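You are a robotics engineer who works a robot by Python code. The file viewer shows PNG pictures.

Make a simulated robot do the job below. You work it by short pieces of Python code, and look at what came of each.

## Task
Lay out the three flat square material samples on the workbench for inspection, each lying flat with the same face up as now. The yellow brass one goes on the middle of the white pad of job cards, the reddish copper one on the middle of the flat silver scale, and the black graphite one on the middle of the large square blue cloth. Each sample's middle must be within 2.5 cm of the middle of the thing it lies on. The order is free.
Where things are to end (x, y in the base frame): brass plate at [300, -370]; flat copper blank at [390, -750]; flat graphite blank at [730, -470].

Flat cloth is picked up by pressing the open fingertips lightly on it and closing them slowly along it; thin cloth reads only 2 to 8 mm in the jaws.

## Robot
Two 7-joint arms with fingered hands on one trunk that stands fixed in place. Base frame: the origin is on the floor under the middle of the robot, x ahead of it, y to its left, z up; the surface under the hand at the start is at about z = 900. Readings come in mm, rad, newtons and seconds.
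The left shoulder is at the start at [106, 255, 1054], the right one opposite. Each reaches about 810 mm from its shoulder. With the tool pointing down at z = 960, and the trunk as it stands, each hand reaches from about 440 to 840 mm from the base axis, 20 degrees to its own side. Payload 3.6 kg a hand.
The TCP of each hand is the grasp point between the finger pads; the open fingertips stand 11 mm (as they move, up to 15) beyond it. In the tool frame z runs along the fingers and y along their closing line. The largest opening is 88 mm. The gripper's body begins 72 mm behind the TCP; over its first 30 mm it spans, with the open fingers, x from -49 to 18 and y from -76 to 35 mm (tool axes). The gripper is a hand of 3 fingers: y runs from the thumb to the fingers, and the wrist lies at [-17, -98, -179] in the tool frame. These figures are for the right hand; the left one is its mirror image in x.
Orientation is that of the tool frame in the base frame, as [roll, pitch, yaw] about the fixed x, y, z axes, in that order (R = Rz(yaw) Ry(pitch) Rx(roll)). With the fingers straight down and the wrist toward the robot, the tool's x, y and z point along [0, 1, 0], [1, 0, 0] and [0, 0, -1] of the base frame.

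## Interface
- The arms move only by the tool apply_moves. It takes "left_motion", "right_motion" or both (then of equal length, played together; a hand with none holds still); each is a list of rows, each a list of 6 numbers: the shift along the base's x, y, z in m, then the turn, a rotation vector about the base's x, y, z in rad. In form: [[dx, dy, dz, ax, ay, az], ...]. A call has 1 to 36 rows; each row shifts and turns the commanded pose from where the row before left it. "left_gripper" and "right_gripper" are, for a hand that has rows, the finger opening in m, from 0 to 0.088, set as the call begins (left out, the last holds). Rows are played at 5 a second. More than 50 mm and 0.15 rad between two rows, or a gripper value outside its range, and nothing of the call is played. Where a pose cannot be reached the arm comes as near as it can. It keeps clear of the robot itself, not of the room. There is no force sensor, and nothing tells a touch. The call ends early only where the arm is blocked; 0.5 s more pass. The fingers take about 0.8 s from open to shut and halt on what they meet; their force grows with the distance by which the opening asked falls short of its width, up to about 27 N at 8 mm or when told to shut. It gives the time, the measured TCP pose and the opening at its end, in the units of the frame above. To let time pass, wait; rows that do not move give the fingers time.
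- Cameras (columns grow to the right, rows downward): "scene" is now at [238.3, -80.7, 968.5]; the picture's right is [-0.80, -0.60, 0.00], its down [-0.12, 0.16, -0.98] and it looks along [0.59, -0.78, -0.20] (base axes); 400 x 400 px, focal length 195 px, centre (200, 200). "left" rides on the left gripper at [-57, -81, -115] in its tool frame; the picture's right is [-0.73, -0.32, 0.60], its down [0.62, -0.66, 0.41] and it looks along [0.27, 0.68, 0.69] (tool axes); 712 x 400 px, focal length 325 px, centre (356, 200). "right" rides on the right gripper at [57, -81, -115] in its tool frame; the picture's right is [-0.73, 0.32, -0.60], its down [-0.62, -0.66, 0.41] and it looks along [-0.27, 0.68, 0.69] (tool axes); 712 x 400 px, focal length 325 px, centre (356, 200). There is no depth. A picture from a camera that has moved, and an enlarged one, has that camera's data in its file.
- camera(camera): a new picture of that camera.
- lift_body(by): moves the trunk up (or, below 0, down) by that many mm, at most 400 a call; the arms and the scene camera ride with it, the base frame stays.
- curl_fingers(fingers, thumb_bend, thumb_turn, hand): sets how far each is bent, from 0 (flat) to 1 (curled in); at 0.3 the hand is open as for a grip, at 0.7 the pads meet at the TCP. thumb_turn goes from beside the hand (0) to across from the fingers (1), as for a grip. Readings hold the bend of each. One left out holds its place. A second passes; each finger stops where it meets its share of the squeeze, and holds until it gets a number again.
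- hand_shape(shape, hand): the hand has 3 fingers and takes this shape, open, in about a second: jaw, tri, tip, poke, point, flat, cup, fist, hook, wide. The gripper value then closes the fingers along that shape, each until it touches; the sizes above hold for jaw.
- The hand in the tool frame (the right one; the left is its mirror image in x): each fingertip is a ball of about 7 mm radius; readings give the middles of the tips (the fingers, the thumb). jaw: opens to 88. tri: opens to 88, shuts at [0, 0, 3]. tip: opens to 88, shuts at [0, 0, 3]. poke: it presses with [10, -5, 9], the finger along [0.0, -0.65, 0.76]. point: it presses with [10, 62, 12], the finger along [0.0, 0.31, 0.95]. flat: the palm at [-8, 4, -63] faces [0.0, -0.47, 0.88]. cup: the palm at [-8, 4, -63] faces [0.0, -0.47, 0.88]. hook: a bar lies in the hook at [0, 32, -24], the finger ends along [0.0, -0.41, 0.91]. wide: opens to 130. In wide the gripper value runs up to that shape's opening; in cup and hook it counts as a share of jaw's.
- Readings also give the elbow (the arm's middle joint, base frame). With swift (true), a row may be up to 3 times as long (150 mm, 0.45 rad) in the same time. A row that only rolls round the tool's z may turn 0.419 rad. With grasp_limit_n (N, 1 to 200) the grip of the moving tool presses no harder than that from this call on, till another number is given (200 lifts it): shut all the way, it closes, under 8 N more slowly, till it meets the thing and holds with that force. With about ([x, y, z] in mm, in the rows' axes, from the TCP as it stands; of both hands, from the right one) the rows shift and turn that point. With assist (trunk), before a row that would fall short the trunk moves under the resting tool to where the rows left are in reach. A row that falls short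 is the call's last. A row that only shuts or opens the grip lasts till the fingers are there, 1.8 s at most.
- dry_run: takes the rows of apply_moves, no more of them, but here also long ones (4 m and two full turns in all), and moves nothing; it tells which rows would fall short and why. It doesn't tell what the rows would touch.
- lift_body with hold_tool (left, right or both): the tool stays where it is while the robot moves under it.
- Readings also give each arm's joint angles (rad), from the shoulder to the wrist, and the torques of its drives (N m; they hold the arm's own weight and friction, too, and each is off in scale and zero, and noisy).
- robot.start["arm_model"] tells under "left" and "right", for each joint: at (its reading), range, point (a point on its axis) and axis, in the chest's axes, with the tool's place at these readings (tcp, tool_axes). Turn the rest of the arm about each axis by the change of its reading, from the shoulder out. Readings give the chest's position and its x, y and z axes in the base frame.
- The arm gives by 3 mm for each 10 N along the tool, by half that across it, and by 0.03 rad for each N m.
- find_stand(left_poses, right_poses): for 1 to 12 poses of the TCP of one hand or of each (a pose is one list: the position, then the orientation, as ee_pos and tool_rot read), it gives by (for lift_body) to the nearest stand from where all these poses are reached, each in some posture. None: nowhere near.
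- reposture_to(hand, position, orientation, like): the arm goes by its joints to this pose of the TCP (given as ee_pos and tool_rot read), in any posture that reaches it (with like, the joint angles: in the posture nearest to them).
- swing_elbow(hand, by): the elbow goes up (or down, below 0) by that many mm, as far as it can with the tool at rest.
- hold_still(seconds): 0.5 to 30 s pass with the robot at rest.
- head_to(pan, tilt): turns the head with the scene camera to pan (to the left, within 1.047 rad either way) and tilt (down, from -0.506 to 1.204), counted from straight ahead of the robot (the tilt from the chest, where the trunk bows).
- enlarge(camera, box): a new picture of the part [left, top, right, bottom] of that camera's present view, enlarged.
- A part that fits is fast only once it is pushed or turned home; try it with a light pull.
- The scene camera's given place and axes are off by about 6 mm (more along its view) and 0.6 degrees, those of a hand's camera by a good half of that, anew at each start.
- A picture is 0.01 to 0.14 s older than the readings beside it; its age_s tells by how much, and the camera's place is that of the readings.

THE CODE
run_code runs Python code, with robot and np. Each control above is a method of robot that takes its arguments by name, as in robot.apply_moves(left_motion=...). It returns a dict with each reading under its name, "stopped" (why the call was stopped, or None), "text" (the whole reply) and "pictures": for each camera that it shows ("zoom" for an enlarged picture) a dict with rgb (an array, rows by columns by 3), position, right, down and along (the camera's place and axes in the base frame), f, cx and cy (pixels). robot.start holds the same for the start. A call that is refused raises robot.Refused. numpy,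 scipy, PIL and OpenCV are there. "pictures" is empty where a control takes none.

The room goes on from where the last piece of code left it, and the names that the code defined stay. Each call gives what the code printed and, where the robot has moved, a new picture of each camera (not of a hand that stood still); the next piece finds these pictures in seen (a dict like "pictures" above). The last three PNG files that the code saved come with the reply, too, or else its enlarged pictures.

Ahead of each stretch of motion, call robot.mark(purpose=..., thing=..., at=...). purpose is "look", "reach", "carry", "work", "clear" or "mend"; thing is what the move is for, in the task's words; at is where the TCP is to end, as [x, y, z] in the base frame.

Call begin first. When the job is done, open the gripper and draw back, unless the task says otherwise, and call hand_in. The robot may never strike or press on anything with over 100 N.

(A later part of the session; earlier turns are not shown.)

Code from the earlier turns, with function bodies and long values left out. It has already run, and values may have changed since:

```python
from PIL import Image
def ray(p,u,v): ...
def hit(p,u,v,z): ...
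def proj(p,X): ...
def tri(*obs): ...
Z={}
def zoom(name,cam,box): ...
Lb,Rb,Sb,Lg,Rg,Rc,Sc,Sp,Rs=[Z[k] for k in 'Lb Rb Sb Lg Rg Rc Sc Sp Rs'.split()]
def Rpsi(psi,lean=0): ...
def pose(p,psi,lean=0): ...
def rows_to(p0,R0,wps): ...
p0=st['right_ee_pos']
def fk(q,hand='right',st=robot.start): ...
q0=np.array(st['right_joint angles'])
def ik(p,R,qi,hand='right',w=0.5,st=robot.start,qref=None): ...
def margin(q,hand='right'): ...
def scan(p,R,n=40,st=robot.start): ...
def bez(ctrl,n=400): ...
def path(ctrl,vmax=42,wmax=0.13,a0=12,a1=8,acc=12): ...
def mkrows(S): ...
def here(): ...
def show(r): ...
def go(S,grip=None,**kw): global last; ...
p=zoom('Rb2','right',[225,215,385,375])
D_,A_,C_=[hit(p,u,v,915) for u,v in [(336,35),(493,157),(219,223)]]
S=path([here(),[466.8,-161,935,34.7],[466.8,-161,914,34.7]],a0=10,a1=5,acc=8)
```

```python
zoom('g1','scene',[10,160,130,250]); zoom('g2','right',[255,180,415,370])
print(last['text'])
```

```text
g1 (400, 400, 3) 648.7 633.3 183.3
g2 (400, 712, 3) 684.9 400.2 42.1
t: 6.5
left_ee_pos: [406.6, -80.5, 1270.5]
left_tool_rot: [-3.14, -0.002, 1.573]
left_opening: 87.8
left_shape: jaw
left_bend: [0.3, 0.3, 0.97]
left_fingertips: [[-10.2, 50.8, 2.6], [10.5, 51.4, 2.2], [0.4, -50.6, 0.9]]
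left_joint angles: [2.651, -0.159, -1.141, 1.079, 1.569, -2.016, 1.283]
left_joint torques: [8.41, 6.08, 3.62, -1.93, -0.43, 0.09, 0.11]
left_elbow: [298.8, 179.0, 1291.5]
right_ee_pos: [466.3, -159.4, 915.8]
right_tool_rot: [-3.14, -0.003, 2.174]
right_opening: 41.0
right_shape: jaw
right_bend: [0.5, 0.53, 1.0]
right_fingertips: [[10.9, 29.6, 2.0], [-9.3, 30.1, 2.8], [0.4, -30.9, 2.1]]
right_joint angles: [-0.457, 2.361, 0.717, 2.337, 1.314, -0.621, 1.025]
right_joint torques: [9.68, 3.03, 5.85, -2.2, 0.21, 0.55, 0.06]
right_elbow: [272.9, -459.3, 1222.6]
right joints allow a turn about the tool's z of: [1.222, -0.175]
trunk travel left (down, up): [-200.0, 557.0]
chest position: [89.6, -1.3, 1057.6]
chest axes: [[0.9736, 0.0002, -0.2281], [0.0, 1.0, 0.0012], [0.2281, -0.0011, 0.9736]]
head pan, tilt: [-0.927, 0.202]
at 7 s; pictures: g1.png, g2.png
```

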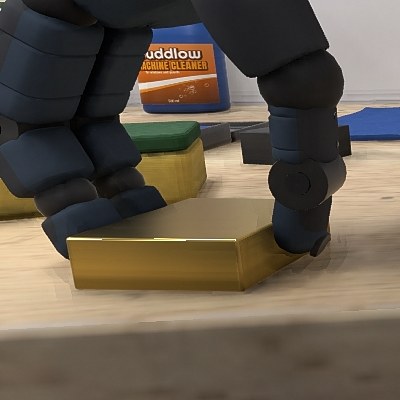

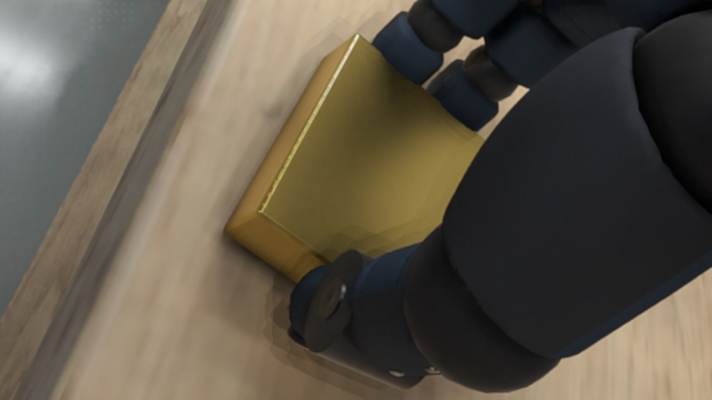

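```python
pz=zoom('g3','scene',[10,170,77,237]); 
im=Image.fromarray(pz['rgb']).point(lambda v:int(255*(v/255)**0.55)).resize((800,800),Image.LANCZOS); im.save('g3.png')
pz2=zoom('g4','scene',[65,170,132,237]); 
im=Image.fromarray(pz2['rgb']).point(lambda v:int(255*(v/255)**0.55)).resize((800,800),Image.LANCZOS); im.save('g4.png')
print([ (2*proj(pz,X)).round() for X in [[484.5, -133.6, 913.8], [496.4, -150.0, 912.9]]],(2*proj(pz2,[440.6, -176.6, 913.8])).round())
pz3=zoom('g5','left',[470,180,650,340])
```

```text
g3 (400, 400, 3) 1161.8 1134.3 179.1
g4 (400, 400, 3) 1161.8 806.0 179.1
[array([329., 519.]), array([511., 469.])] [437. 496.]
g5 (400, 712, 3) 813.4 -154.0 50.0
at 7 s; pictures: g3.png, g4.png, g5.png
```

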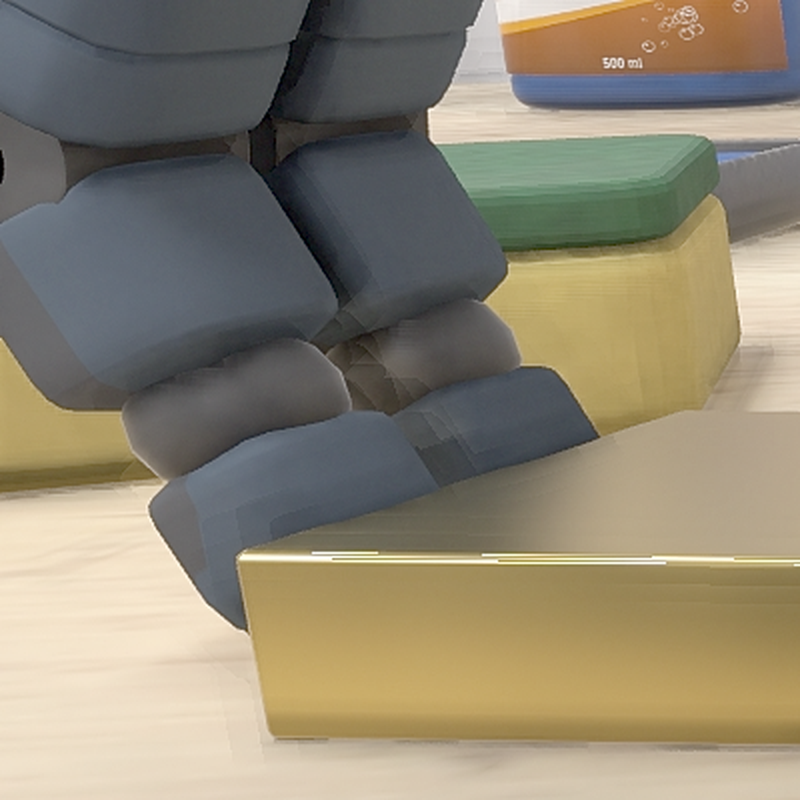

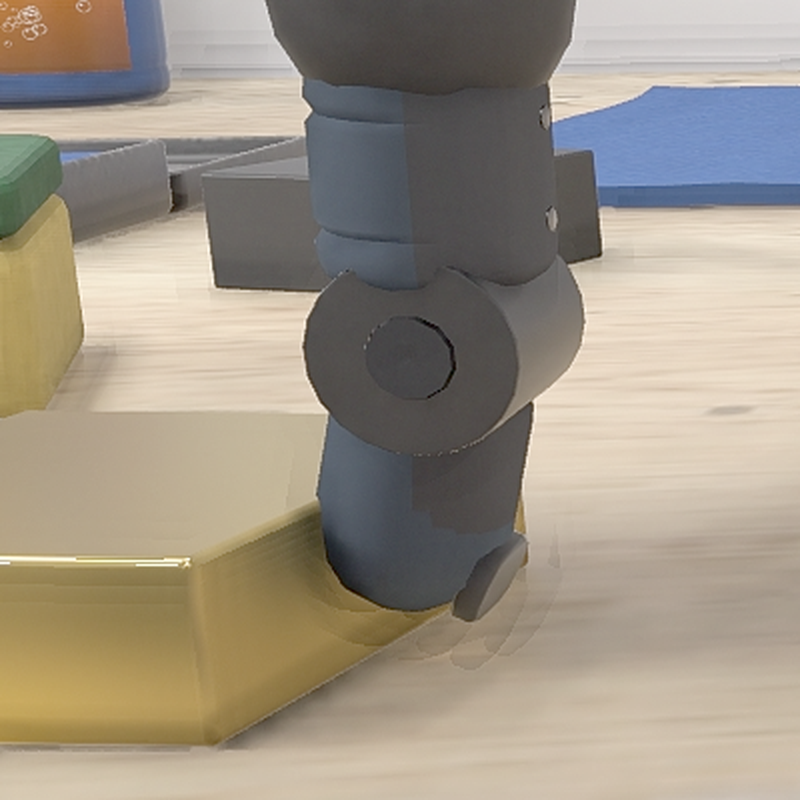

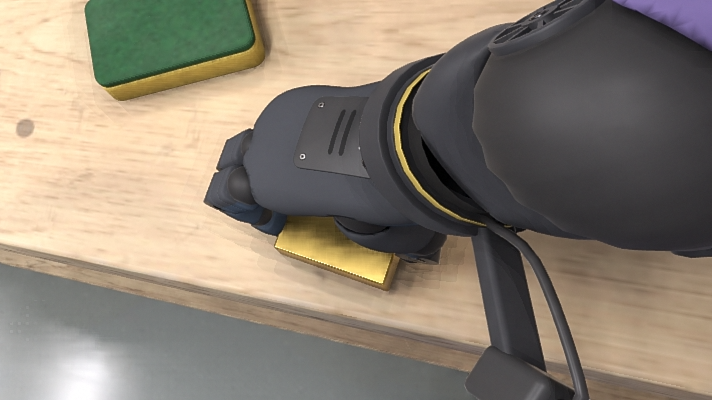

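```python
def carry_path(a,b,h,zb,bow=(0,0),**kw):
    a=np.array(a,float);b=np.array(b,float)
    m=(a+b)/2; m[:2]+=bow
    return path([a,[a[0],a[1],a[2]+0.6*(h-a[2]),a[3]],[*(a[:2]+0.08*(m[:2]-a[:2])),h,a[3]+0.05*(b[3]-a[3])],[m[0],m[1],h+5,m[3]],[*(b[:2]+0.08*(m[:2]-b[:2])),h,b[3]-0.05*(b[3]-a[3])],[b[0],b[1],zb,b[3]]],**kw)
for psi in (65,80):
    S=carry_path(here(),[304,-371,0,psi],965,942,bow=(15,-10),vmax=34,a0=7,a1=6,acc=8)
    print(psi,len(S),robot.dry_run(right_motion=mkrows(np.vstack([S,[304,-371,926,psi]])))['text'])
    q=np.array(last['right_joint angles'])
    for s in S:
        q,e,er=ik(s[:3],Rpsi(s[3]),q,w=1)
        print(s,q,round(e,1),fk(q)[2][3].round())
```

```text
65 13 every row is in reach
right fingertips at the last pose, as now bent (base frame): [[306.0, -339.0, 925.0], [324.0, -347.0, 925.0], [289.0, -398.0, 925.0]]
[ 466.75 -161.09  920.75   34.71] [-0.45  2.36  0.71  2.32  1.35 -0.61  0.98] 0.0 [ 271. -461. 1223.]
[ 466.05 -162.3   935.13   34.9 ] [-0.41  2.35  0.72  2.31  1.43 -0.63  0.92] 0.0 [ 263. -463. 1228.]
[ 460.7  -171.56  953.9    36.22] [-0.36  2.29  0.74  2.31  1.56 -0.66  0.77] 0.0 [ 247. -476. 1226.]
[ 446.6  -195.92  963.2    39.48] [-0.31  2.16  0.73  2.34  1.67 -0.72  0.56] 0.0 [ 221. -504. 1205.]
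[ 429.54 -223.7   966.58   43.16] [-0.25  1.99  0.71  2.36  1.76 -0.82  0.35] 0.0 [ 193. -531. 1173.]
[ 411.07 -250.75  967.79   46.84] [-0.2   1.82  0.7   2.38  1.82 -0.94  0.16] 0.0 [ 167. -552. 1133.]
[ 391.18 -276.81  967.95   50.5 ] [-0.15  1.65  0.73  2.39  1.87 -1.11  0.01] 0.0 [ 143. -564. 1086.]
[ 369.97 -301.81  967.38   54.14] [-0.13  1.48  0.78  2.39  1.92 -1.29 -0.12] 0.0 [ 123. -567. 1039.]
[ 347.93 -325.99  965.38   57.78] [-0.12  1.33  0.87  2.39  1.96 -1.45 -0.24] 0.0 [ 106. -563.  998.]
[ 328.18 -346.66  961.09   60.97] [-0.13  1.22  0.94  2.38  2.   -1.59 -0.34] 0.0 [  93. -555.  968.]
[ 314.06 -361.    954.52   63.27] [-0.14  1.14  0.99  2.37  2.01 -1.68 -0.41] 0.0 [  83. -548.  948.]
[ 306.3  -368.73  946.78   64.58] [-0.15  1.09  1.01  2.37  2.01 -1.73 -0.46] 0.0 [  76. -543.  935.]
[ 304. -371.  942.   65.] [-0.16  1.07  1.01  2.37  2.01 -1.74 -0.48] 0.0 [  73. -540.  930.]
80 13 every row is in reach
right fingertips at the last pose, as now bent (base frame): [[298.0, -339.0, 925.0], [317.0, -342.0, 925.0], [297.0, -401.0, 925.0]]
[ 466.75 -161.09  920.75   34.72] [-0.45  2.36  0.71  2.32  1.35 -0.61  0.98] 0.0 [ 271. -461. 1223.]
[ 466.05 -162.3   935.13   35.  ] [-0.41  2.35  0.72  2.31  1.43 -0.63  0.91] 0.0 [ 263. -463. 1228.]
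[ 460.7  -171.56  953.9    36.97] [-0.37  2.29  0.74  2.31  1.57 -0.66  0.75] 0.0 [ 247. -477. 1225.]
[ 446.6  -195.92  963.2    41.85] [-0.33  2.14  0.74  2.32  1.71 -0.72  0.48] 0.0 [ 222. -506. 1201.]
[ 429.54 -223.7   966.58   47.35] [-0.29  1.98  0.74  2.34  1.82 -0.82  0.22] 0.0 [ 196. -533. 1168.]
[ 411.07 -250.75  967.79   52.85] [-0.25  1.82  0.75  2.34  1.91 -0.95  0.  ] 0.0 [ 170. -552. 1130.]
[ 391.18 -276.81  967.95   58.32] [-0.21  1.67  0.76  2.34  1.97 -1.1  -0.18] 0.0 [ 147. -563. 1090.]
[ 369.97 -301.81  967.38   63.77] [-0.19  1.52  0.8   2.33  2.03 -1.27 -0.34] 0.0 [ 128. -567. 1052.]
[ 347.93 -325.99  965.38   69.2 ] [-0.17  1.4   0.86  2.32  2.07 -1.44 -0.47] 0.0 [ 111. -565. 1017.]
[ 328.18 -346.66  961.09   73.98] [-0.17  1.3   0.91  2.31  2.11 -1.58 -0.58] 0.0 [  99. -561.  990.]
[ 314.06 -361.    954.52   77.41] [-0.18  1.23  0.94  2.3   2.12 -1.67 -0.66] 0.0 [  89. -556.  971.]
[ 306.3  -368.73  946.78   79.37] [-0.19  1.18  0.96  2.3   2.12 -1.72 -0.71] 0.0 [  83. -552.  960.]
[ 304. -371.  942.   80.] [-0.2   1.17  0.96  2.3   2.12 -1.73 -0.73] 0.0 [  80. -550.  955.]
at 7 s; pictures: scene
```

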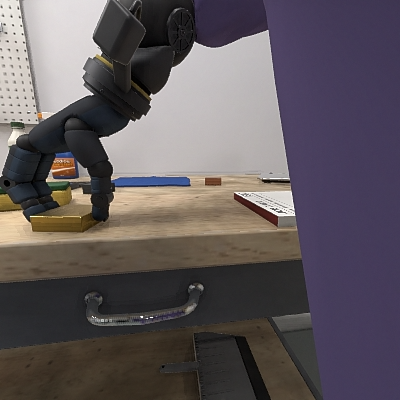

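```python
S0=path([list(p0)+[0],[390,-380,1070,10],[460,-190,995,33],[466,-159,985,35],[466,-159,955,35]],vmax=15,a0=15,a1=15)
q=q0.copy()
for s in S0: q,e,er=ik(s[:3],Rpsi(s[3]),q,w=1)
print(q,fk(q)[2][3].round())
for psi in (80,90,100):
    S=carry_path(here(),[304,-371,0,psi],975,960,bow=(15,-10),vmax=34,a0=7,a1=6,acc=8)
    q=np.array(last['right_joint angles'])
    for s in S: q,e,er=ik(s[:3],Rpsi(s[3]),q,w=1)
    print(psi,q,fk(q)[2][3].round(),end=' ')
    q,e,er=ik(np.array([304,-371,927.]),Rpsi(psi),q,w=1); print(fk(q)[2][3].round())
    print(robot.dry_run(right_motion=mkrows(np.vstack([S,[304,-371,926,psi]])))['text'])
```

```text
[-0.4   2.34  0.78  2.29  1.53 -0.67  0.85] [ 258. -465. 1230.]
80 [-0.17  1.21  0.98  2.28  2.16 -1.74 -0.69] [  87. -554.  966.] [  75. -547.  946.]
every row is in reach
right fingertips at the last pose, as now bent (base frame): [[298.0, -339.0, 925.0], [317.0, -342.0, 925.0], [297.0, -400.0, 925.0]]
90 [-0.21  1.27  0.95  2.24  2.23 -1.75 -0.86] [  93. -560.  985.] [  82. -554.  966.]
every row is in reach
right fingertips at the last pose, as now bent (base frame): [[292.0, -340.0, 925.0], [312.0, -340.0, 925.0], [302.0, -401.0, 925.0]]
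100 [-0.25  1.35  0.93  2.2   2.29 -1.76 -1.03] [ 101. -564. 1005.] [  91. -560.  989.]
every row is in reach
right fingertips at the last pose, as now bent (base frame): [[287.0, -342.0, 925.0], [307.0, -339.0, 925.0], [308.0, -401.0, 925.0]]
at 7 s; pictures: scene
```

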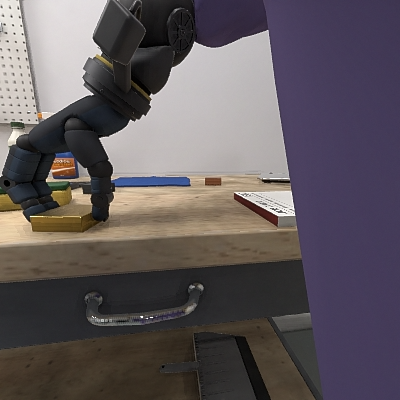

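```python
for psi in (110,120,135):
    S=carry_path(here(),[304,-371,0,psi],970,945,bow=(15,-10),vmax=34,a0=7,a1=6,acc=8,wmax=0.14)
    q=np.array(last['right_joint angles']); zs=[]
    for s in S: q,e,er=ik(s[:3],Rpsi(s[3]),q,w=1); zs.append(round(fk(q)[2][3][2]))
    print(psi,len(S),q,fk(q)[2][3].round(),zs,end=' ')
    q,e,er=ik(np.array([304,-371,927.]),Rpsi(psi),q,w=1); print(fk(q)[2][3].round())
    print(robot.dry_run(right_motion=mkrows(np.vstack([S,[304,-371,926,psi]])))['text'])
    # rest of the route
    a=[304,-371,927,psi]
    for b in ([648,-275,917,24],[733,-469,920,-45],[534,-536,917,-57],[390,-750,936,-45]):
        S=carry_path(a,b,980,b[2]); zs=[];mg=[]
        for s in S: q,e,er=ik(s[:3],Rpsi(s[3]),q,w=1); zs.append(round(fk(q)[2][3][2])); mg.append(margin(q).min())
        print('    ',b,q,fk(q)[2][3].round(),min(zs),round(min(mg),2),round(e,1)); a=b
```

```text
110 15 [-0.32  1.4   0.9   2.19  2.3  -1.76 -1.21] [ 106. -566. 1019.] [1223, 1227, 1226, 1204, 1176, 1150, 1127, 1107, 1088, 1071, 1055, 1041, 1030, 1022, 1019] [ 102. -565. 1011.]
every row is in reach
right fingertips at the last pose, as now bent (base frame): [[283.0, -345.0, 925.0], [301.0, -338.0, 925.0], [313.0, -399.0, 924.0]]
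     [648, -275, 917, 24] [-0.66  2.45  0.63  1.56  2.02 -0.53  0.16] [ 316. -441. 1194.] 1016 0.12 0.0
     [733, -469, 920, -45] [-0.94  2.57  0.72  0.86  1.67 -0.99  1.08] [ 366. -408. 1141.] 1141 0.0 0.0
     [534, -536, 917, -57] [-0.29  1.96  0.39  1.8   1.2  -1.27  1.54] [ 193. -539. 1152.] 1144 0.0 0.0
     [390, -750, 936, -45] [ 0.06  1.19  0.92  1.46  0.84 -1.57  0.22] [ 109. -553.  959.] 959 0.35 0.0
120 16 [-0.38  1.48  0.9   2.17  2.34 -1.78 -1.37] [ 118. -567. 1039.] [1223, 1227, 1225, 1203, 1178, 1154, 1135, 1118, 1103, 1091, 1079, 1067, 1057, 1048, 1042, 1039] [ 114. -567. 1033.]
every row is in reach
right fingertips at the last pose, as now bent (base frame): [[279.0, -349.0, 925.0], [296.0, -339.0, 925.0], [318.0, -397.0, 925.0]]
     [648, -275, 917, 24] [-0.65  2.46  0.61  1.56  2.04 -0.52  0.15] [ 316. -438. 1197.] 1037 0.11 0.0
     [733, -469, 920, -45] [-0.94  2.57  0.72  0.86  1.67 -0.99  1.08] [ 366. -408. 1141.] 1141 0.0 0.0
     [534, -536, 917, -57] [-0.29  1.96  0.39  1.8   1.2  -1.27  1.54] [ 193. -539. 1152.] 1144 0.0 0.0
     [390, -750, 936, -45] [ 0.06  1.19  0.92  1.46  0.84 -1.57  0.22] [ 109. -553.  959.] 959 0.35 0.0
135 17 [-0.47  1.58  0.94  2.16  2.37 -1.83 -1.59] [ 137. -566. 1064.] [1223, 1228, 1222, 1200, 1176, 1156, 1139, 1126, 1115, 1107, 1099, 1092, 1085, 1077, 1071, 1067, 1064] [ 135. -566. 1059.]
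every row is in reach
right fingertips at the last pose, as now bent (base frame): [[274.0, -355.0, 925.0], [288.0, -341.0, 925.0], [324.0, -391.0, 925.0]]
     [648, -275, 917, 24] [-0.65  2.47  0.59  1.56  2.07 -0.51  0.14] [ 317. -436. 1199.] 1062 0.1 0.0
     [733, -469, 920, -45] [-0.94  2.57  0.72  0.86  1.67 -0.99  1.08] [ 366. -408. 1141.] 1141 0.0 0.0
     [534, -536, 917, -57] [-0.29  1.96  0.39  1.8   1.2  -1.27  1.54] [ 193. -539. 1152.] 1144 0.0 0.0
     [390, -750, 936, -45] [ 0.06  1.19  0.92  1.46  0.84 -1.57  0.22] [ 109. -553.  959.] 959 0.35 0.0
at 7 s; pictures: scene
```

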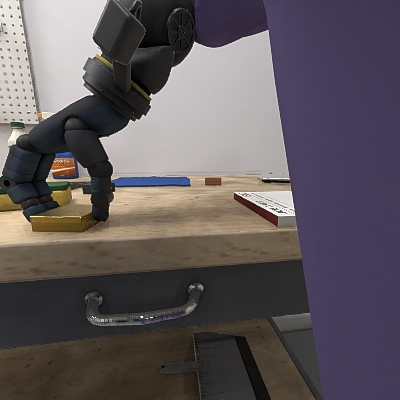

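```python
robot.mark(purpose='carry',thing='brass plate',at=[304,-371,927])
S=path([here(),[466.8,-161,930,34.7],[463,-167,944,36]],a0=6,a1=8,acc=6)
print(S)
r=go(S)
zoom('g1','scene',[10,140,130,260])
```

```text
[[ 466.72 -161.13  918.66   34.73]
 [ 466.04 -162.2   927.91   34.96]
 [ 464.37 -164.84  938.33   35.53]
 [ 463.   -167.    944.     36.  ]]
t 7.8 stopped None tcp [460.4, -165.6, 947.1] psi 36.0 zaxis [0.004, 0.0, -1.0] open 40.2
  tips [[10.9, 29.6, 2.0], [-9.3, 30.1, 2.8], [0.4, -30.9, 2.1]] base [[478.0, -139.4, 945.2], [490.2, -155.4, 944.4], [435.2, -183.4, 944.9]]
  elbow [249.9, -470.5, 1231.4] q [-0.36, 2.327, 0.723, 2.33, 1.506, -0.635, 0.848] tq [9.63, 3.13, 6.47, -2.59, 0.13, 0.75, 0.14] chest [89.9, -1.3, 1057.5]
g1 (400, 400, 3) 648.7 633.3 200.0
at 8 s; pictures: scene, right, g1.png
```

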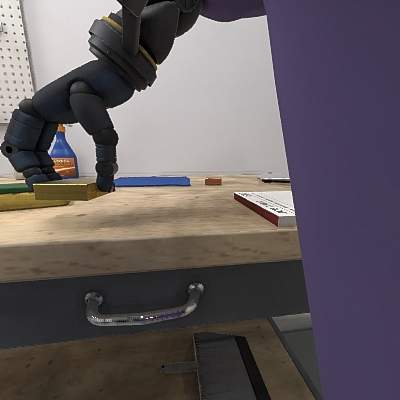

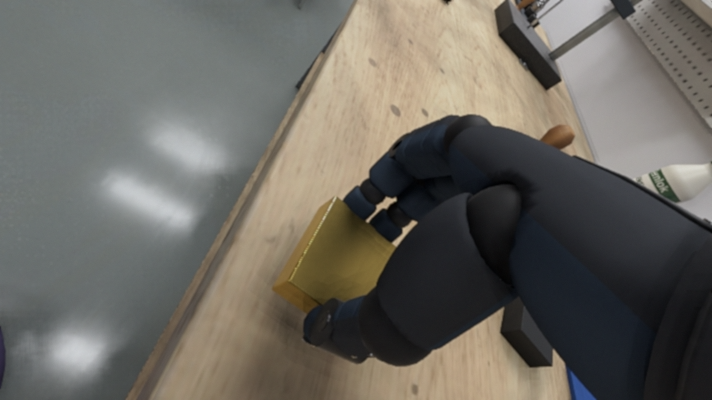

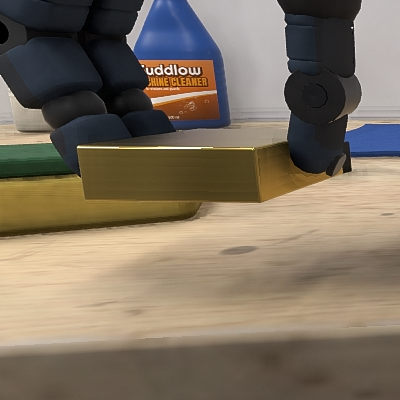

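```python
robot.mark(purpose='carry',thing='brass plate',at=[304,-371,927])
S=path([here(),[452,-188,958,44],[398,-276,965,85],[312,-362,960,130],[304,-371,942,135]],vmax=34,wmax=0.14,a0=10,a1=6,acc=9)
d=robot.dry_run(right_motion=mkrows(S)); print(len(S),d['text'])
if 'every row' in d['text']: r=go(S)
```

```text
16 every row is in reach
right fingertips at the last pose, as now bent (base frame): [[274.0, -356.0, 941.0], [288.0, -341.0, 941.0], [324.0, -392.0, 941.0]]
t 11.3 stopped None tcp [302.5, -370.0, 945.9] psi 135.2 zaxis [-0.001, 0.005, -1.0] open 0.1
  tips [[10.1, 2.8, 1.9], [-9.7, 2.9, 2.2], [0.1, 0.9, -0.3]] base [[293.4, -375.2, 944.0], [307.3, -361.1, 943.7], [301.8, -369.4, 946.2]]
  elbow [136.4, -565.5, 1062.5] q [-0.34, 1.576, 0.822, 2.178, 2.384, -1.829, -1.574] tq [4.97, 7.61, 6.03, -0.27, 0.95, 0.04, 0.06] chest [90.3, -0.7, 1057.7]
at 11 s; pictures: scene, right
```

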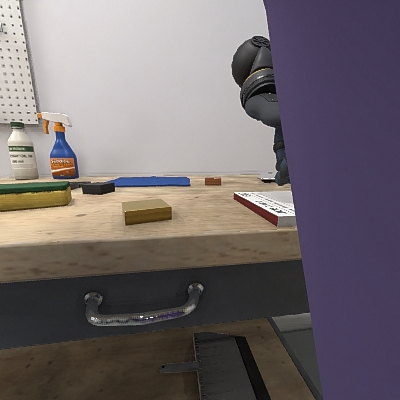

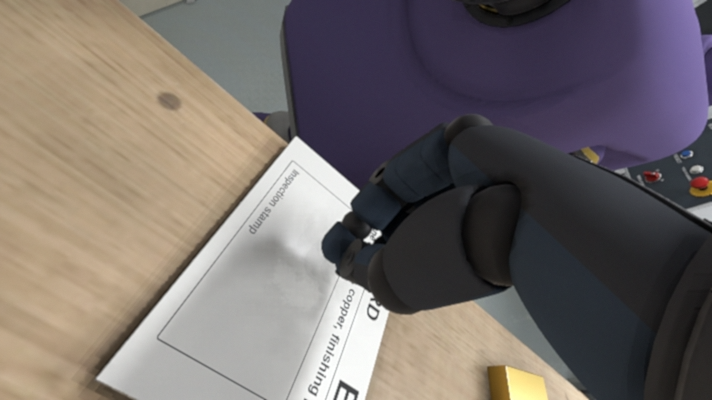

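```python
a=zoom('b1','scene',[113,180,180,247]); Image.fromarray(a['rgb']).resize((800,800),Image.LANCZOS).save('b1.png')
b=zoom('b2','left',[520,250,712,400])
c=zoom('b3','right',[460,330,580,400])
print(last['text'])
```

```text
b1 (400, 400, 3) 1161.8 519.4 119.4
b2 (400, 712, 3) 867.6 -237.3 -133.3
b3 (400, 712, 3) 1859.1 -581.1 -742.9
t: 11.3
left_ee_pos: [406.9, -80.3, 1270.5]
left_tool_rot: [-3.14, -0.002, 1.573]
left_opening: 87.8
left_shape: jaw
left_bend: [0.3, 0.3, 0.97]
left_fingertips: [[-10.2, 50.8, 2.6], [10.5, 51.4, 2.2], [0.4, -50.6, 0.9]]
left_joint angles: [2.649, -0.157, -1.141, 1.082, 1.569, -2.016, 1.283]
left_joint torques: [8.46, 5.56, 3.76, -2.37, -0.43, 0.08, 0.12]
left_elbow: [294.3, 181.5, 1291.7]
right_ee_pos: [302.5, -370.0, 945.9]
right_tool_rot: [3.137, 0.003, -2.353]
right_opening: 0.1
right_shape: jaw
right_bend: [0.72, 0.71, 1.0]
right_fingertips: [[10.1, 2.8, 1.9], [-9.7, 2.9, 2.2], [0.1, 0.9, -0.3]]
right_joint angles: [-0.34, 1.576, 0.822, 2.178, 2.384, -1.829, -1.574]
right_joint torques: [4.97, 7.61, 6.03, -0.27, 0.95, 0.04, 0.06]
right_elbow: [136.4, -565.5, 1062.5]
right joints allow a turn about the tool's z of: [1.571, -1.745]
trunk travel left (down, up): [-200.0, 557.0]
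chest position: [90.3, -0.7, 1057.7]
chest axes: [[0.9737, 0.0004, -0.2279], [0.0, 1.0, 0.0016], [0.2279, -0.0016, 0.9737]]
head pan, tilt: [-0.927, 0.202]
at 11 s; pictures: b1.png, b2.png, b3.png
```

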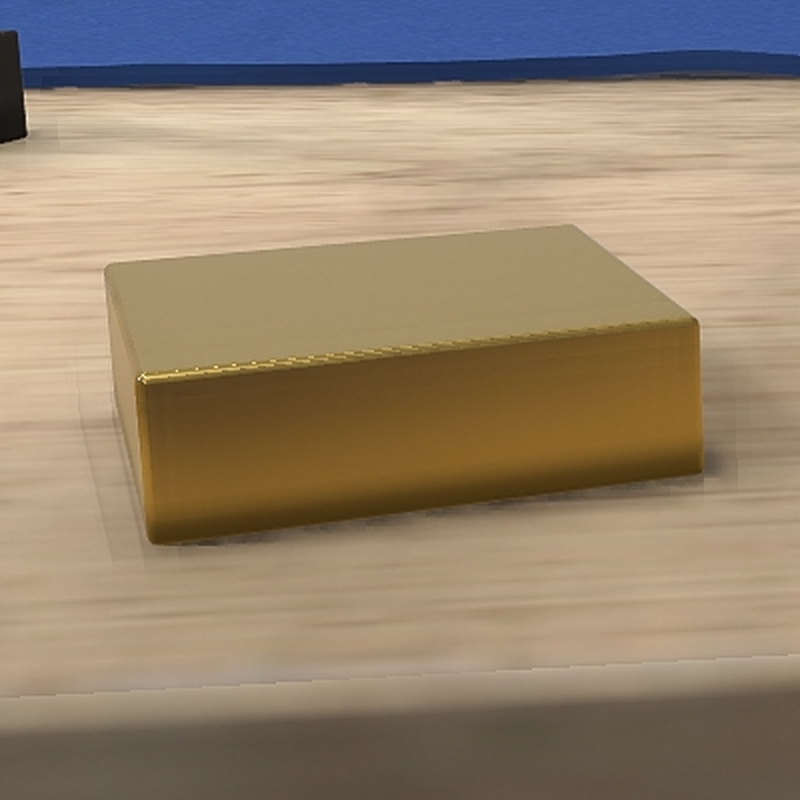

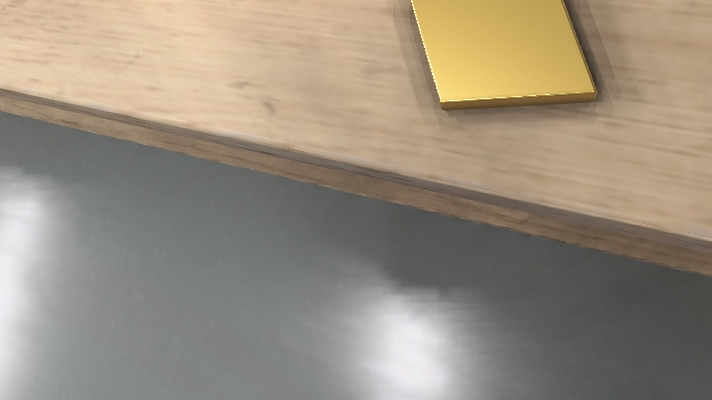

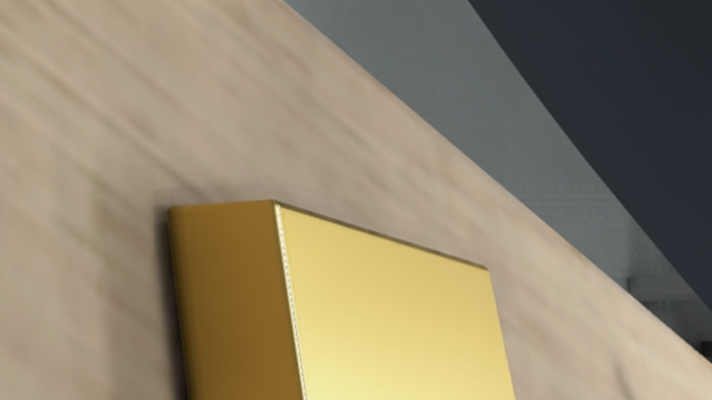

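```python
b=zoom('b2','left',[610,190,712,300])
print(tri((a,70,189),(Z['b3'],490,267)),tri((a,349,160),(Z['b3'],275,202)))
pr=seen['right']
print('pad',[hit(pr,u,v,911).round(1) for u,v in [(296,137),(97,378)]])
```

```text
b2 (400, 712, 3) 1183.1 -582.5 36.4
(array([ 415.62, -189.  ,  914.06]), [1.2, 1.2]) (array([ 392.14, -233.11,  913.82]), [1.6, 1.6])
pad [array([ 211.6, -358.4,  911. ]), array([ 315.9, -462.2,  911. ])]
at 11 s; pictures: b2.png
```

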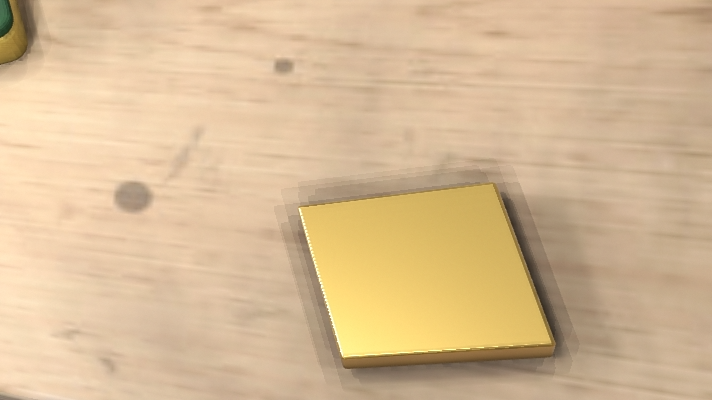

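```python
cs=[tri((b,299,207),(a,52.5,132.5)),tri((b,495,183),(a,287,112)),tri((b,553,344),(a,349,160),(Z['b3'],275,202)),tri((b,342,357),(a,70,189),(Z['b3'],490,267))]
for c_ in cs: print(c_)
X=np.array([c_[0] for c_ in cs]); print(X.mean(0),[ (np.linalg.norm(X[i]-X[i-1]).round(1),np.degrees(np.arctan2(*(X[i]-X[i-1])[[1,0]])).round(1)) for i in range(4)])
print('bottom',tri((b,345,368),(a,75,272)),tri((b,555,356),(a,352,236),(Z['b3'],167,209)))
```

```text
(array([ 459.4 , -212.03,  915.14]), [0.0, 0.0])
(array([ 435.62, -255.76,  915.42]), [0.2, 0.2])
(array([ 392.19, -232.65,  913.71]), [0.4, 1.6, 1.7])
(array([ 415.83, -188.76,  914.  ]), [0.4, 1.2, 1.3])
[ 425.76 -222.3   914.57] [(np.float64(49.4), np.float64(-28.1)), (np.float64(49.8), np.float64(-118.5)), (np.float64(49.2), np.float64(152.0)), (np.float64(49.9), np.float64(61.7))]
bottom (array([ 415.71, -188.16,  900.36]), [0.1, 0.1]) (array([ 391.9 , -233.28,  898.57]), [0.3, 1.9, 1.7])
at 11 s; pictures: none, as the robot has not moved
```

```python
for psi in (61.8,151.8):
    S=path([here(),[312,-361,955,135+0.05*(psi-135)],[370,-292,962,(135+psi)/2],[424,-227,955,psi],[427,-224.3,938,psi]],vmax=40,wmax=0.14)
    q=np.array(last['right_joint angles']); mg=[]
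    for s in np.vstack([S,[427,-224.3,909,psi]]): q,e,er=ik(s[:3],Rpsi(s[3]),q,w=1); mg.append(margin(q).min())
    print(psi,len(S),q,fk(q)[2][3].round(),np.array(mg),e)
    print(robot.dry_run(right_motion=mkrows(np.vstack([S,[427,-224.3,909,psi]])))['text'])
```

```text
61.8 12 [-0.43  1.99  0.65  2.3   1.9  -0.68 -0.18] [ 212. -532. 1153.] [0.21 0.28 0.37 0.37 0.36 0.34 0.32 0.29 0.27 0.25 0.23 0.23 0.21] 0.0008517275932253182
every row is in reach
right fingertips at the last pose, as now bent (base frame): [[418.0, -216.0, 909.0], [435.0, -225.0, 909.0], [426.0, -222.0, 911.0]]
151.8 8 [-0.8   2.38  0.94  1.81  2.54 -1.44 -1.91] [ 323. -452. 1166.] [0.21 0.28 0.37 0.33 0.29 0.25 0.2  0.18 0.18] 0.00031209114938512175
every row is in reach
right fingertips at the last pose, as now bent (base frame): [[418.0, -230.0, 909.0], [427.0, -213.0, 909.0], [424.0, -223.0, 911.0]]
at 11 s; pictures: scene
```

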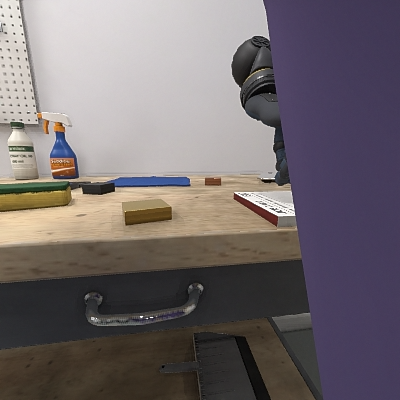

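```python
robot.mark(purpose='mend',thing='brass plate',at=[426,-223,911])
psi=151.8
S=path([here(),[312,-361,955,135+0.05*(psi-135)],[370,-292,962,(135+psi)/2],[424,-227,955,psi],[427,-224.3,935,psi]],vmax=38,wmax=0.14)
r=go(S,grip=0.070)
p=zoom('Rb2','right',[225,200,405,380])
print([proj(p,x).round() for x in X])
```

```text
t 13.4 stopped None tcp [424.6, -222.1, 937.5] psi 151.5 zaxis [-0.001, 0.003, -1.0] open 69.2
  tips [[9.7, 41.2, 2.6], [-10.0, 42.3, 3.1], [-0.4, -42.7, 2.6]] base [[383.8, -210.9, 935.0], [392.2, -193.1, 934.5], [462.3, -242.1, 934.8]]
  elbow [316.1, -458.7, 1171.8] q [-0.808, 2.356, 1.037, 1.817, 2.545, -1.51, -1.841] tq [12.12, 1.31, 6.09, -0.84, 0.97, -0.07, 0.14] chest [88.5, -0.8, 1062.6]
Rb2 (400, 712, 3) 723.0 447.1 0.0
[array([433., 343.]), array([244., 215.]), array([343.,  40.]), array([492., 156.])]
at 13 s; pictures: scene, right, Rb2.png
```

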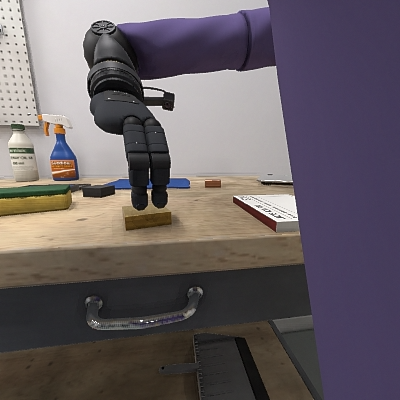

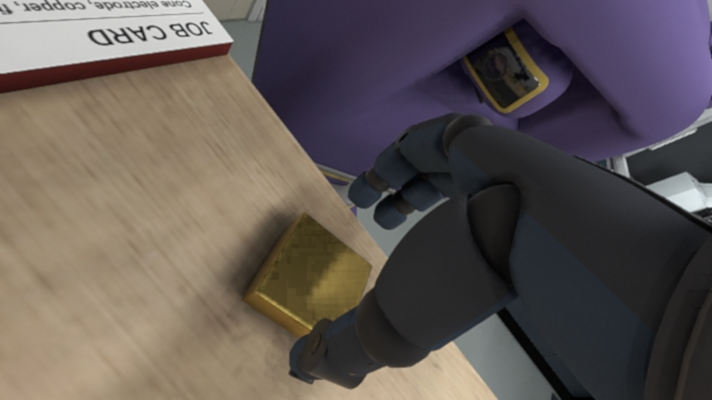

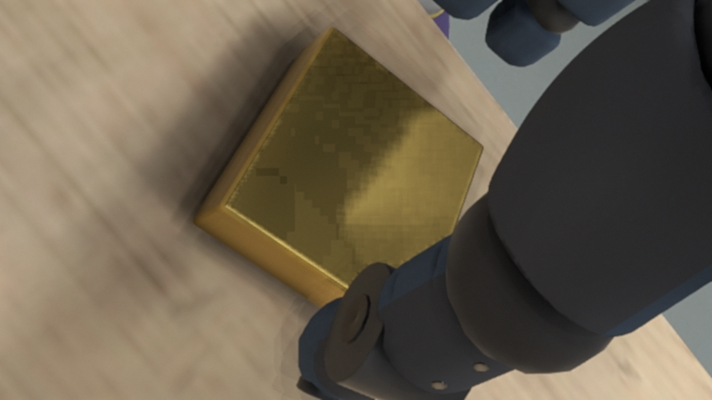

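```python
D_,A_,C_=[hit(p,u,v,915) for u,v in [(334,26),(483,147),(224,205)]]
print(D_,A_,C_,hit(p,194,220,900),'mid',(A_+C_)/2,np.linalg.norm(D_-A_),np.linalg.norm(D_-C_),np.degrees(np.arctan2(*(D_-C_)[[1,0]])))
s_=zoom('s1','scene',[113,175,180,242]); Image.fromarray(s_['rgb']).resize((800,800),Image.LANCZOS).save('s1.png')
print([(2*proj(s_,x)).round() for x in [[383.8, -210.9, 935.0], [392.2, -193.1, 934.5],[383.8, -210.9, 928.0], [392.2, -193.1, 927.5]]],[(2*proj(s_,x)).round() for x in X])
```

```text
[ 389.76 -235.78  915.  ] [ 414.23 -192.29  915.  ] [ 433.91 -259.77  915.  ] [ 433.73 -260.13  900.  ] mid [ 424.07 -226.03  915.  ] 49.90301347851452 50.23633603786226 151.48520823418113
s1 (400, 400, 3) 1161.8 519.4 149.3
[array([585., 281.]), array([347., 309.]), array([588., 362.]), array([352., 393.])] [array([110., 378.]), array([576., 333.]), array([704., 453.]), array([149., 513.])]
at 13 s; pictures: s1.png
```

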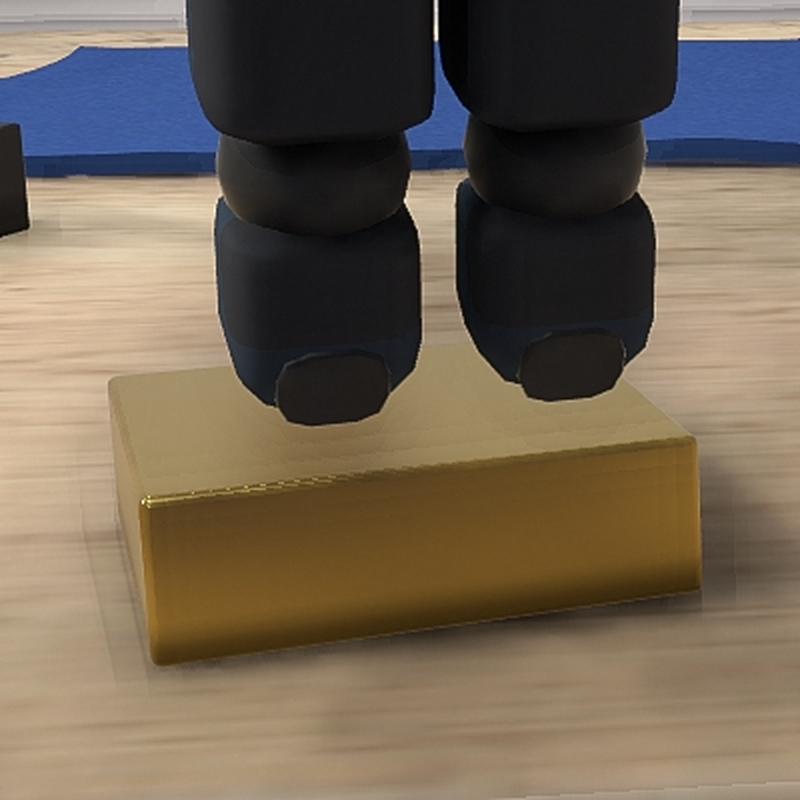

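```python
robot.mark(purpose='mend',thing='brass plate',at=[424,-225,911])
S=path([here(),[426.6,-227.2,925,151.8],[426.6,-227.2,909.3,151.8]],a0=8,a1=4,acc=6)
r=go(S)
if abs(r['right_ee_pos'][2]-911.7)<1.6:
    r=go([here()],grip=0.0)
s_=zoom('s1','scene',[113,175,180,242]); Image.fromarray(s_['rgb']).point(lambda v:int(255*(v/255)**0.6)).resize((800,800),Image.LANCZOS).save('s1.png')
p=zoom('Rb2','right',[255,180,415,380])
```

```text
t 14.6 stopped None tcp [426.0, -226.6, 912.2] psi 152.1 zaxis [-0.004, 0.004, -1.0] open 69.2
  tips [[9.7, 41.2, 2.6], [-10.0, 42.3, 3.1], [-0.4, -42.7, 2.6]] base [[385.0, -215.9, 909.8], [393.3, -197.9, 909.4], [463.9, -246.2, 909.4]]
  elbow [321.0, -457.5, 1158.1] q [-0.853, 2.351, 1.012, 1.826, 2.503, -1.47, -1.874] tq [11.08, 2.29, 5.79, -1.31, 0.84, -0.25, 0.02] chest [89.0, -0.9, 1062.4]
t 16.4 stopped None tcp [426.4, -226.8, 912.6] psi 152.1 zaxis [-0.002, 0.003, -1.0] open 40.3
  tips [[10.2, 29.5, 2.5], [-10.1, 28.5, 3.1], [-0.1, -30.5, 3.0]] base [[395.6, -222.0, 910.2], [405.9, -204.5, 909.6], [453.4, -241.0, 909.5]]
  elbow [319.1, -455.5, 1159.9] q [-0.85, 2.351, 1.012, 1.826, 2.503, -1.471, -1.874] tq [10.61, 1.83, 6.2, -0.5, 1.22, -0.21, 0.08] chest [89.3, -2.2, 1062.6]
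s1 (400, 400, 3) 1161.8 519.4 149.3
Rb2 (400, 712, 3) 650.7 398.0 40.0
at 16 s; pictures: scene, right, s1.png, Rb2.png
```

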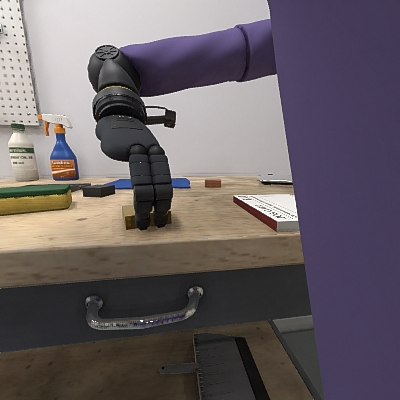

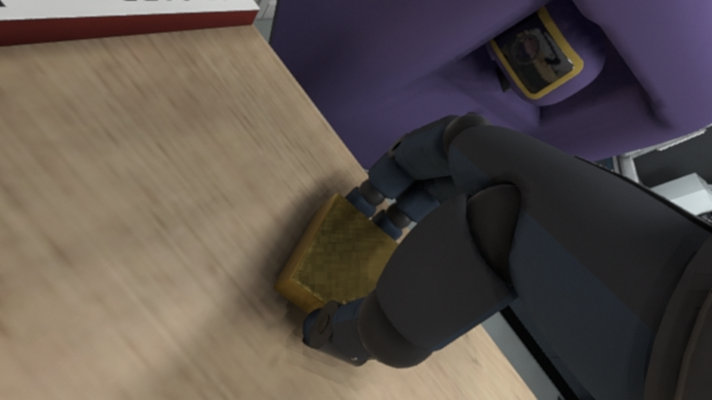

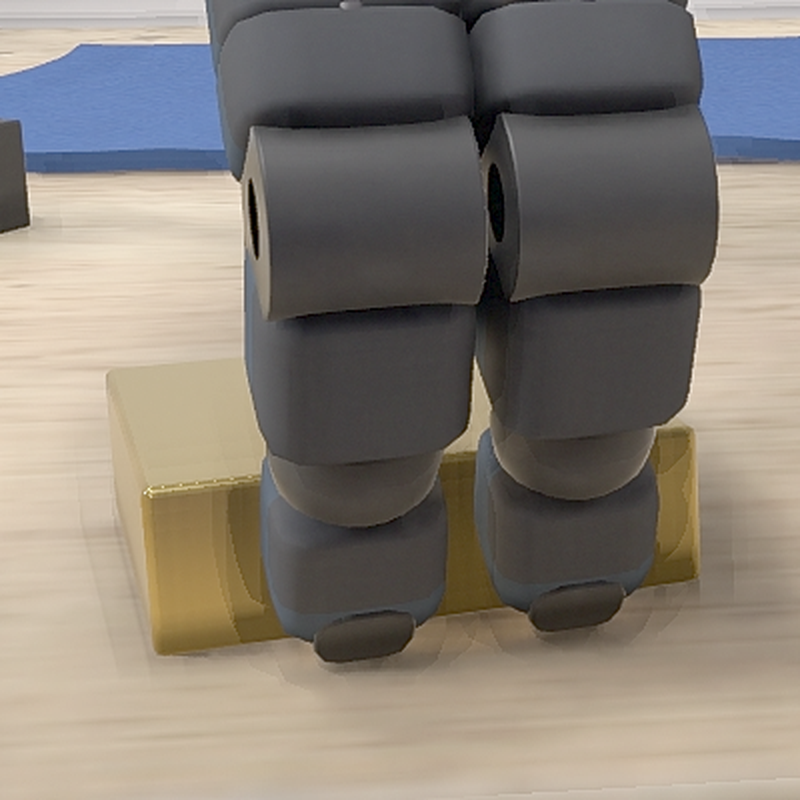

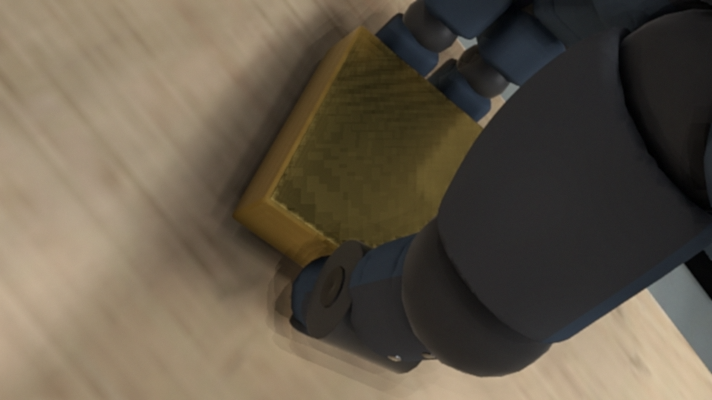

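```python
robot.mark(purpose='carry',thing='brass plate',at=[302.5,-371.5,924])
S=path([here(),[426.6,-227.2,930,151.8],[420,-235,942,151],[365,-300,943,143.5],[310,-365,942,136],[304,-372.7,934,135],[304,-372.7,920.3,135]],vmax=28,wmax=0.1,a0=5,a1=3,acc=6)
print(S)
r=go(S)
```

```text
[[ 426.54 -227.27  913.88  151.79]
 [ 425.67 -228.3   923.85  151.68]
 [ 419.69 -235.36  935.74  150.91]
 [ 406.5  -250.95  940.52  149.14]
 [ 389.97 -270.49  942.19  146.9 ]
 [ 373.4  -290.08  942.63  144.64]
 [ 356.82 -309.66  942.64  142.38]
 [ 340.26 -329.26  942.3   140.12]
 [ 324.33 -348.15  941.19  137.93]
 [ 312.11 -362.76  938.57  136.21]
 [ 305.17 -371.24  931.04  135.18]
 [ 304.05 -372.64  923.05  135.01]
 [ 304.   -372.7   920.3   135.  ]]
t 19.3 stopped None tcp [301.8, -372.1, 924.3] psi 135.2 zaxis [-0.002, 0.002, -1.0] open 39.3
  tips [[10.2, 29.5, 2.5], [-10.1, 28.5, 3.1], [-0.1, -30.5, 3.0]] base [[273.7, -358.6, 921.9], [288.7, -344.9, 921.3], [323.5, -393.5, 921.2]]
  elbow [130.8, -568.1, 1063.6] q [-0.503, 1.56, 0.894, 2.183, 2.313, -1.791, -1.627] tq [4.2, 7.54, 5.67, 0.43, 0.95, 0.17, 0.08] chest [88.8, -2.1, 1063.1]
at 19 s; pictures: scene, right
```

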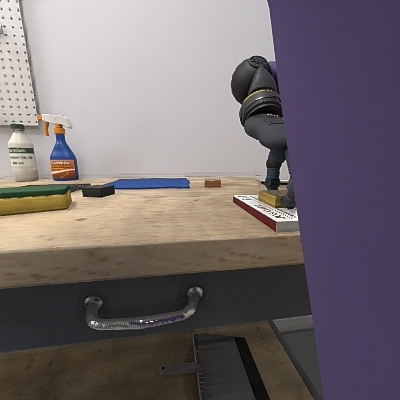

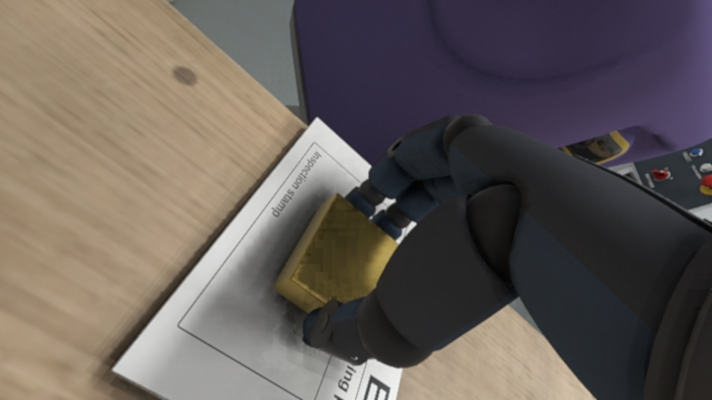

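```python
s_=zoom('s1','scene',[232,170,299,237]); Image.fromarray(s_['rgb']).resize((800,800),Image.LANCZOS).save('s1.png')
p=zoom('Rb3','right',[255,180,415,380])
pr=seen['right']
print('pad',[hit(pr,u,v,911).round(1) for u,v in [(317,117),(112,370)]])
```

```text
s1 (400, 400, 3) 1161.8 -191.0 179.1
Rb3 (400, 712, 3) 650.7 398.0 40.0
pad [array([ 209. , -357.8,  911. ]), array([ 315.1, -463.1,  911. ])]
at 19 s; pictures: s1.png, Rb3.png
```

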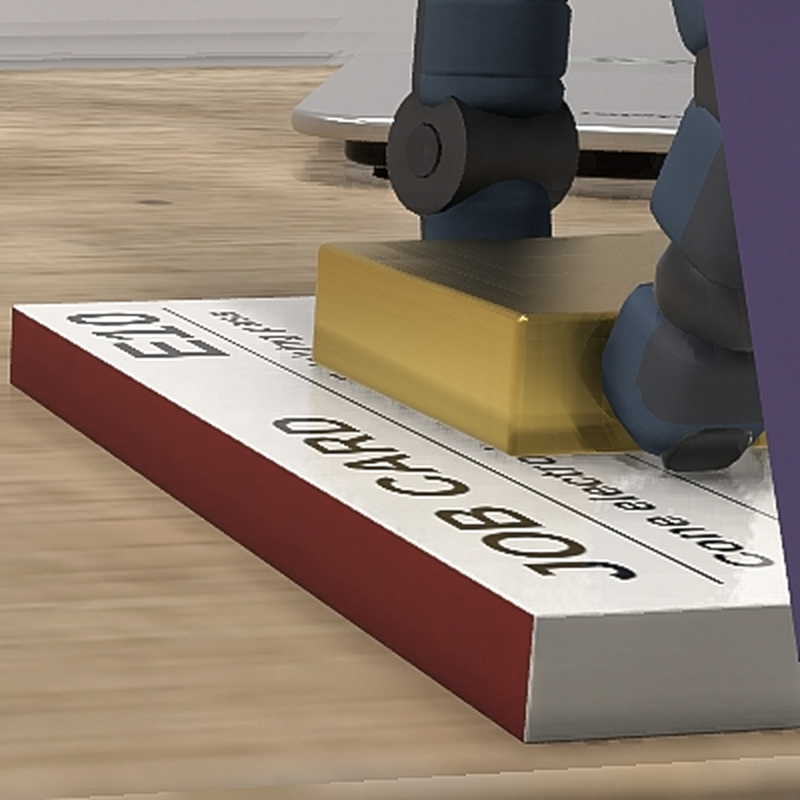

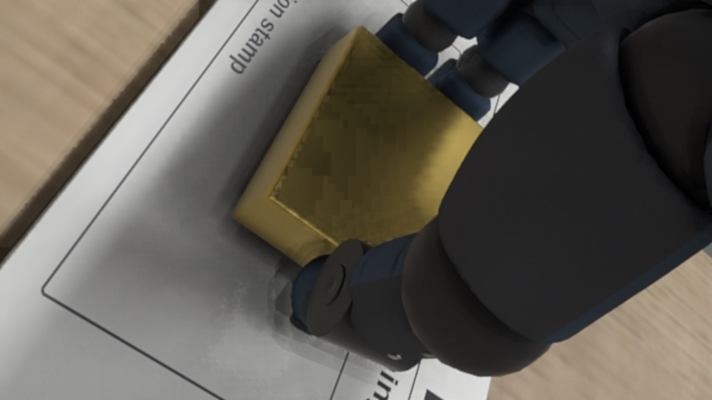

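```python
print(hit(s_,255,227.5,911.3),hit(s_,157,180,911.3))
robot.mark(purpose='clear',thing='brass plate',at=[302,-372,960])
r=go([here()],grip=0.066)
robot.mark(purpose='reach',thing='flat graphite blank',at=[649,-276,913])
S=path([here(),[304,-372.7,955,135],[318,-369,975,130],[480,-325,985,80],[640,-280,975,27],[650.5,-277,962,24.2],[650.5,-277,940,24.2]],vmax=42,wmax=0.14,a0=10,a1=6,acc=11)
d=robot.dry_run(right_motion=mkrows(S)); print(len(S),d['text'])
if 'every row' in d['text']: r=go(S)
p=zoom('Rg2','right',[225,200,405,380])
```

```text
[ 307.56 -336.81  911.3 ] [ 343.22 -373.24  911.3 ]
t 20.6 stopped None tcp [302.9, -370.4, 923.6] psi 135.2 zaxis [-0.001, 0.001, -1.0] open 67.5
  tips [[10.1, 43.6, 3.4], [-10.0, 44.2, 2.9], [0.3, -40.2, 1.5]] base [[264.8, -346.9, 920.3], [278.6, -332.2, 920.8], [331.2, -398.9, 922.0]]
  elbow [129.0, -567.5, 1060.0] q [-0.504, 1.559, 0.892, 2.183, 2.309, -1.791, -1.628] tq [4.98, 7.1, 5.63, 0.54, 0.95, -0.04, 0.14] chest [88.7, -2.0, 1063.1]
19 every row is in reach
right fingertips at the last pose, as now bent (base frame): [[685.0, -249.0, 939.0], [693.0, -267.0, 939.0], [612.0, -292.0, 940.0]]
t 25.5 stopped None tcp [647.7, -274.8, 941.9] psi 24.6 zaxis [-0.001, -0.001, -1.0] open 63.9
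  tips [[9.8, 40.1, 2.4], [-10.2, 40.2, 2.7], [0.3, -40.4, 2.1]] base [[680.1, -249.2, 939.4], [688.5, -267.3, 939.1], [610.8, -291.3, 939.9]]
  elbow [307.4, -451.9, 1192.8] q [-0.693, 2.396, 0.752, 1.557, 1.948, -0.639, 0.183] tq [13.35, 2.59, 6.17, -1.69, 0.37, 0.61, 0.12] chest [87.8, -1.1, 1065.1]
Rg2 (400, 712, 3) 723.0 447.1 0.0
at 26 s; pictures: scene, right, Rg2.png
```

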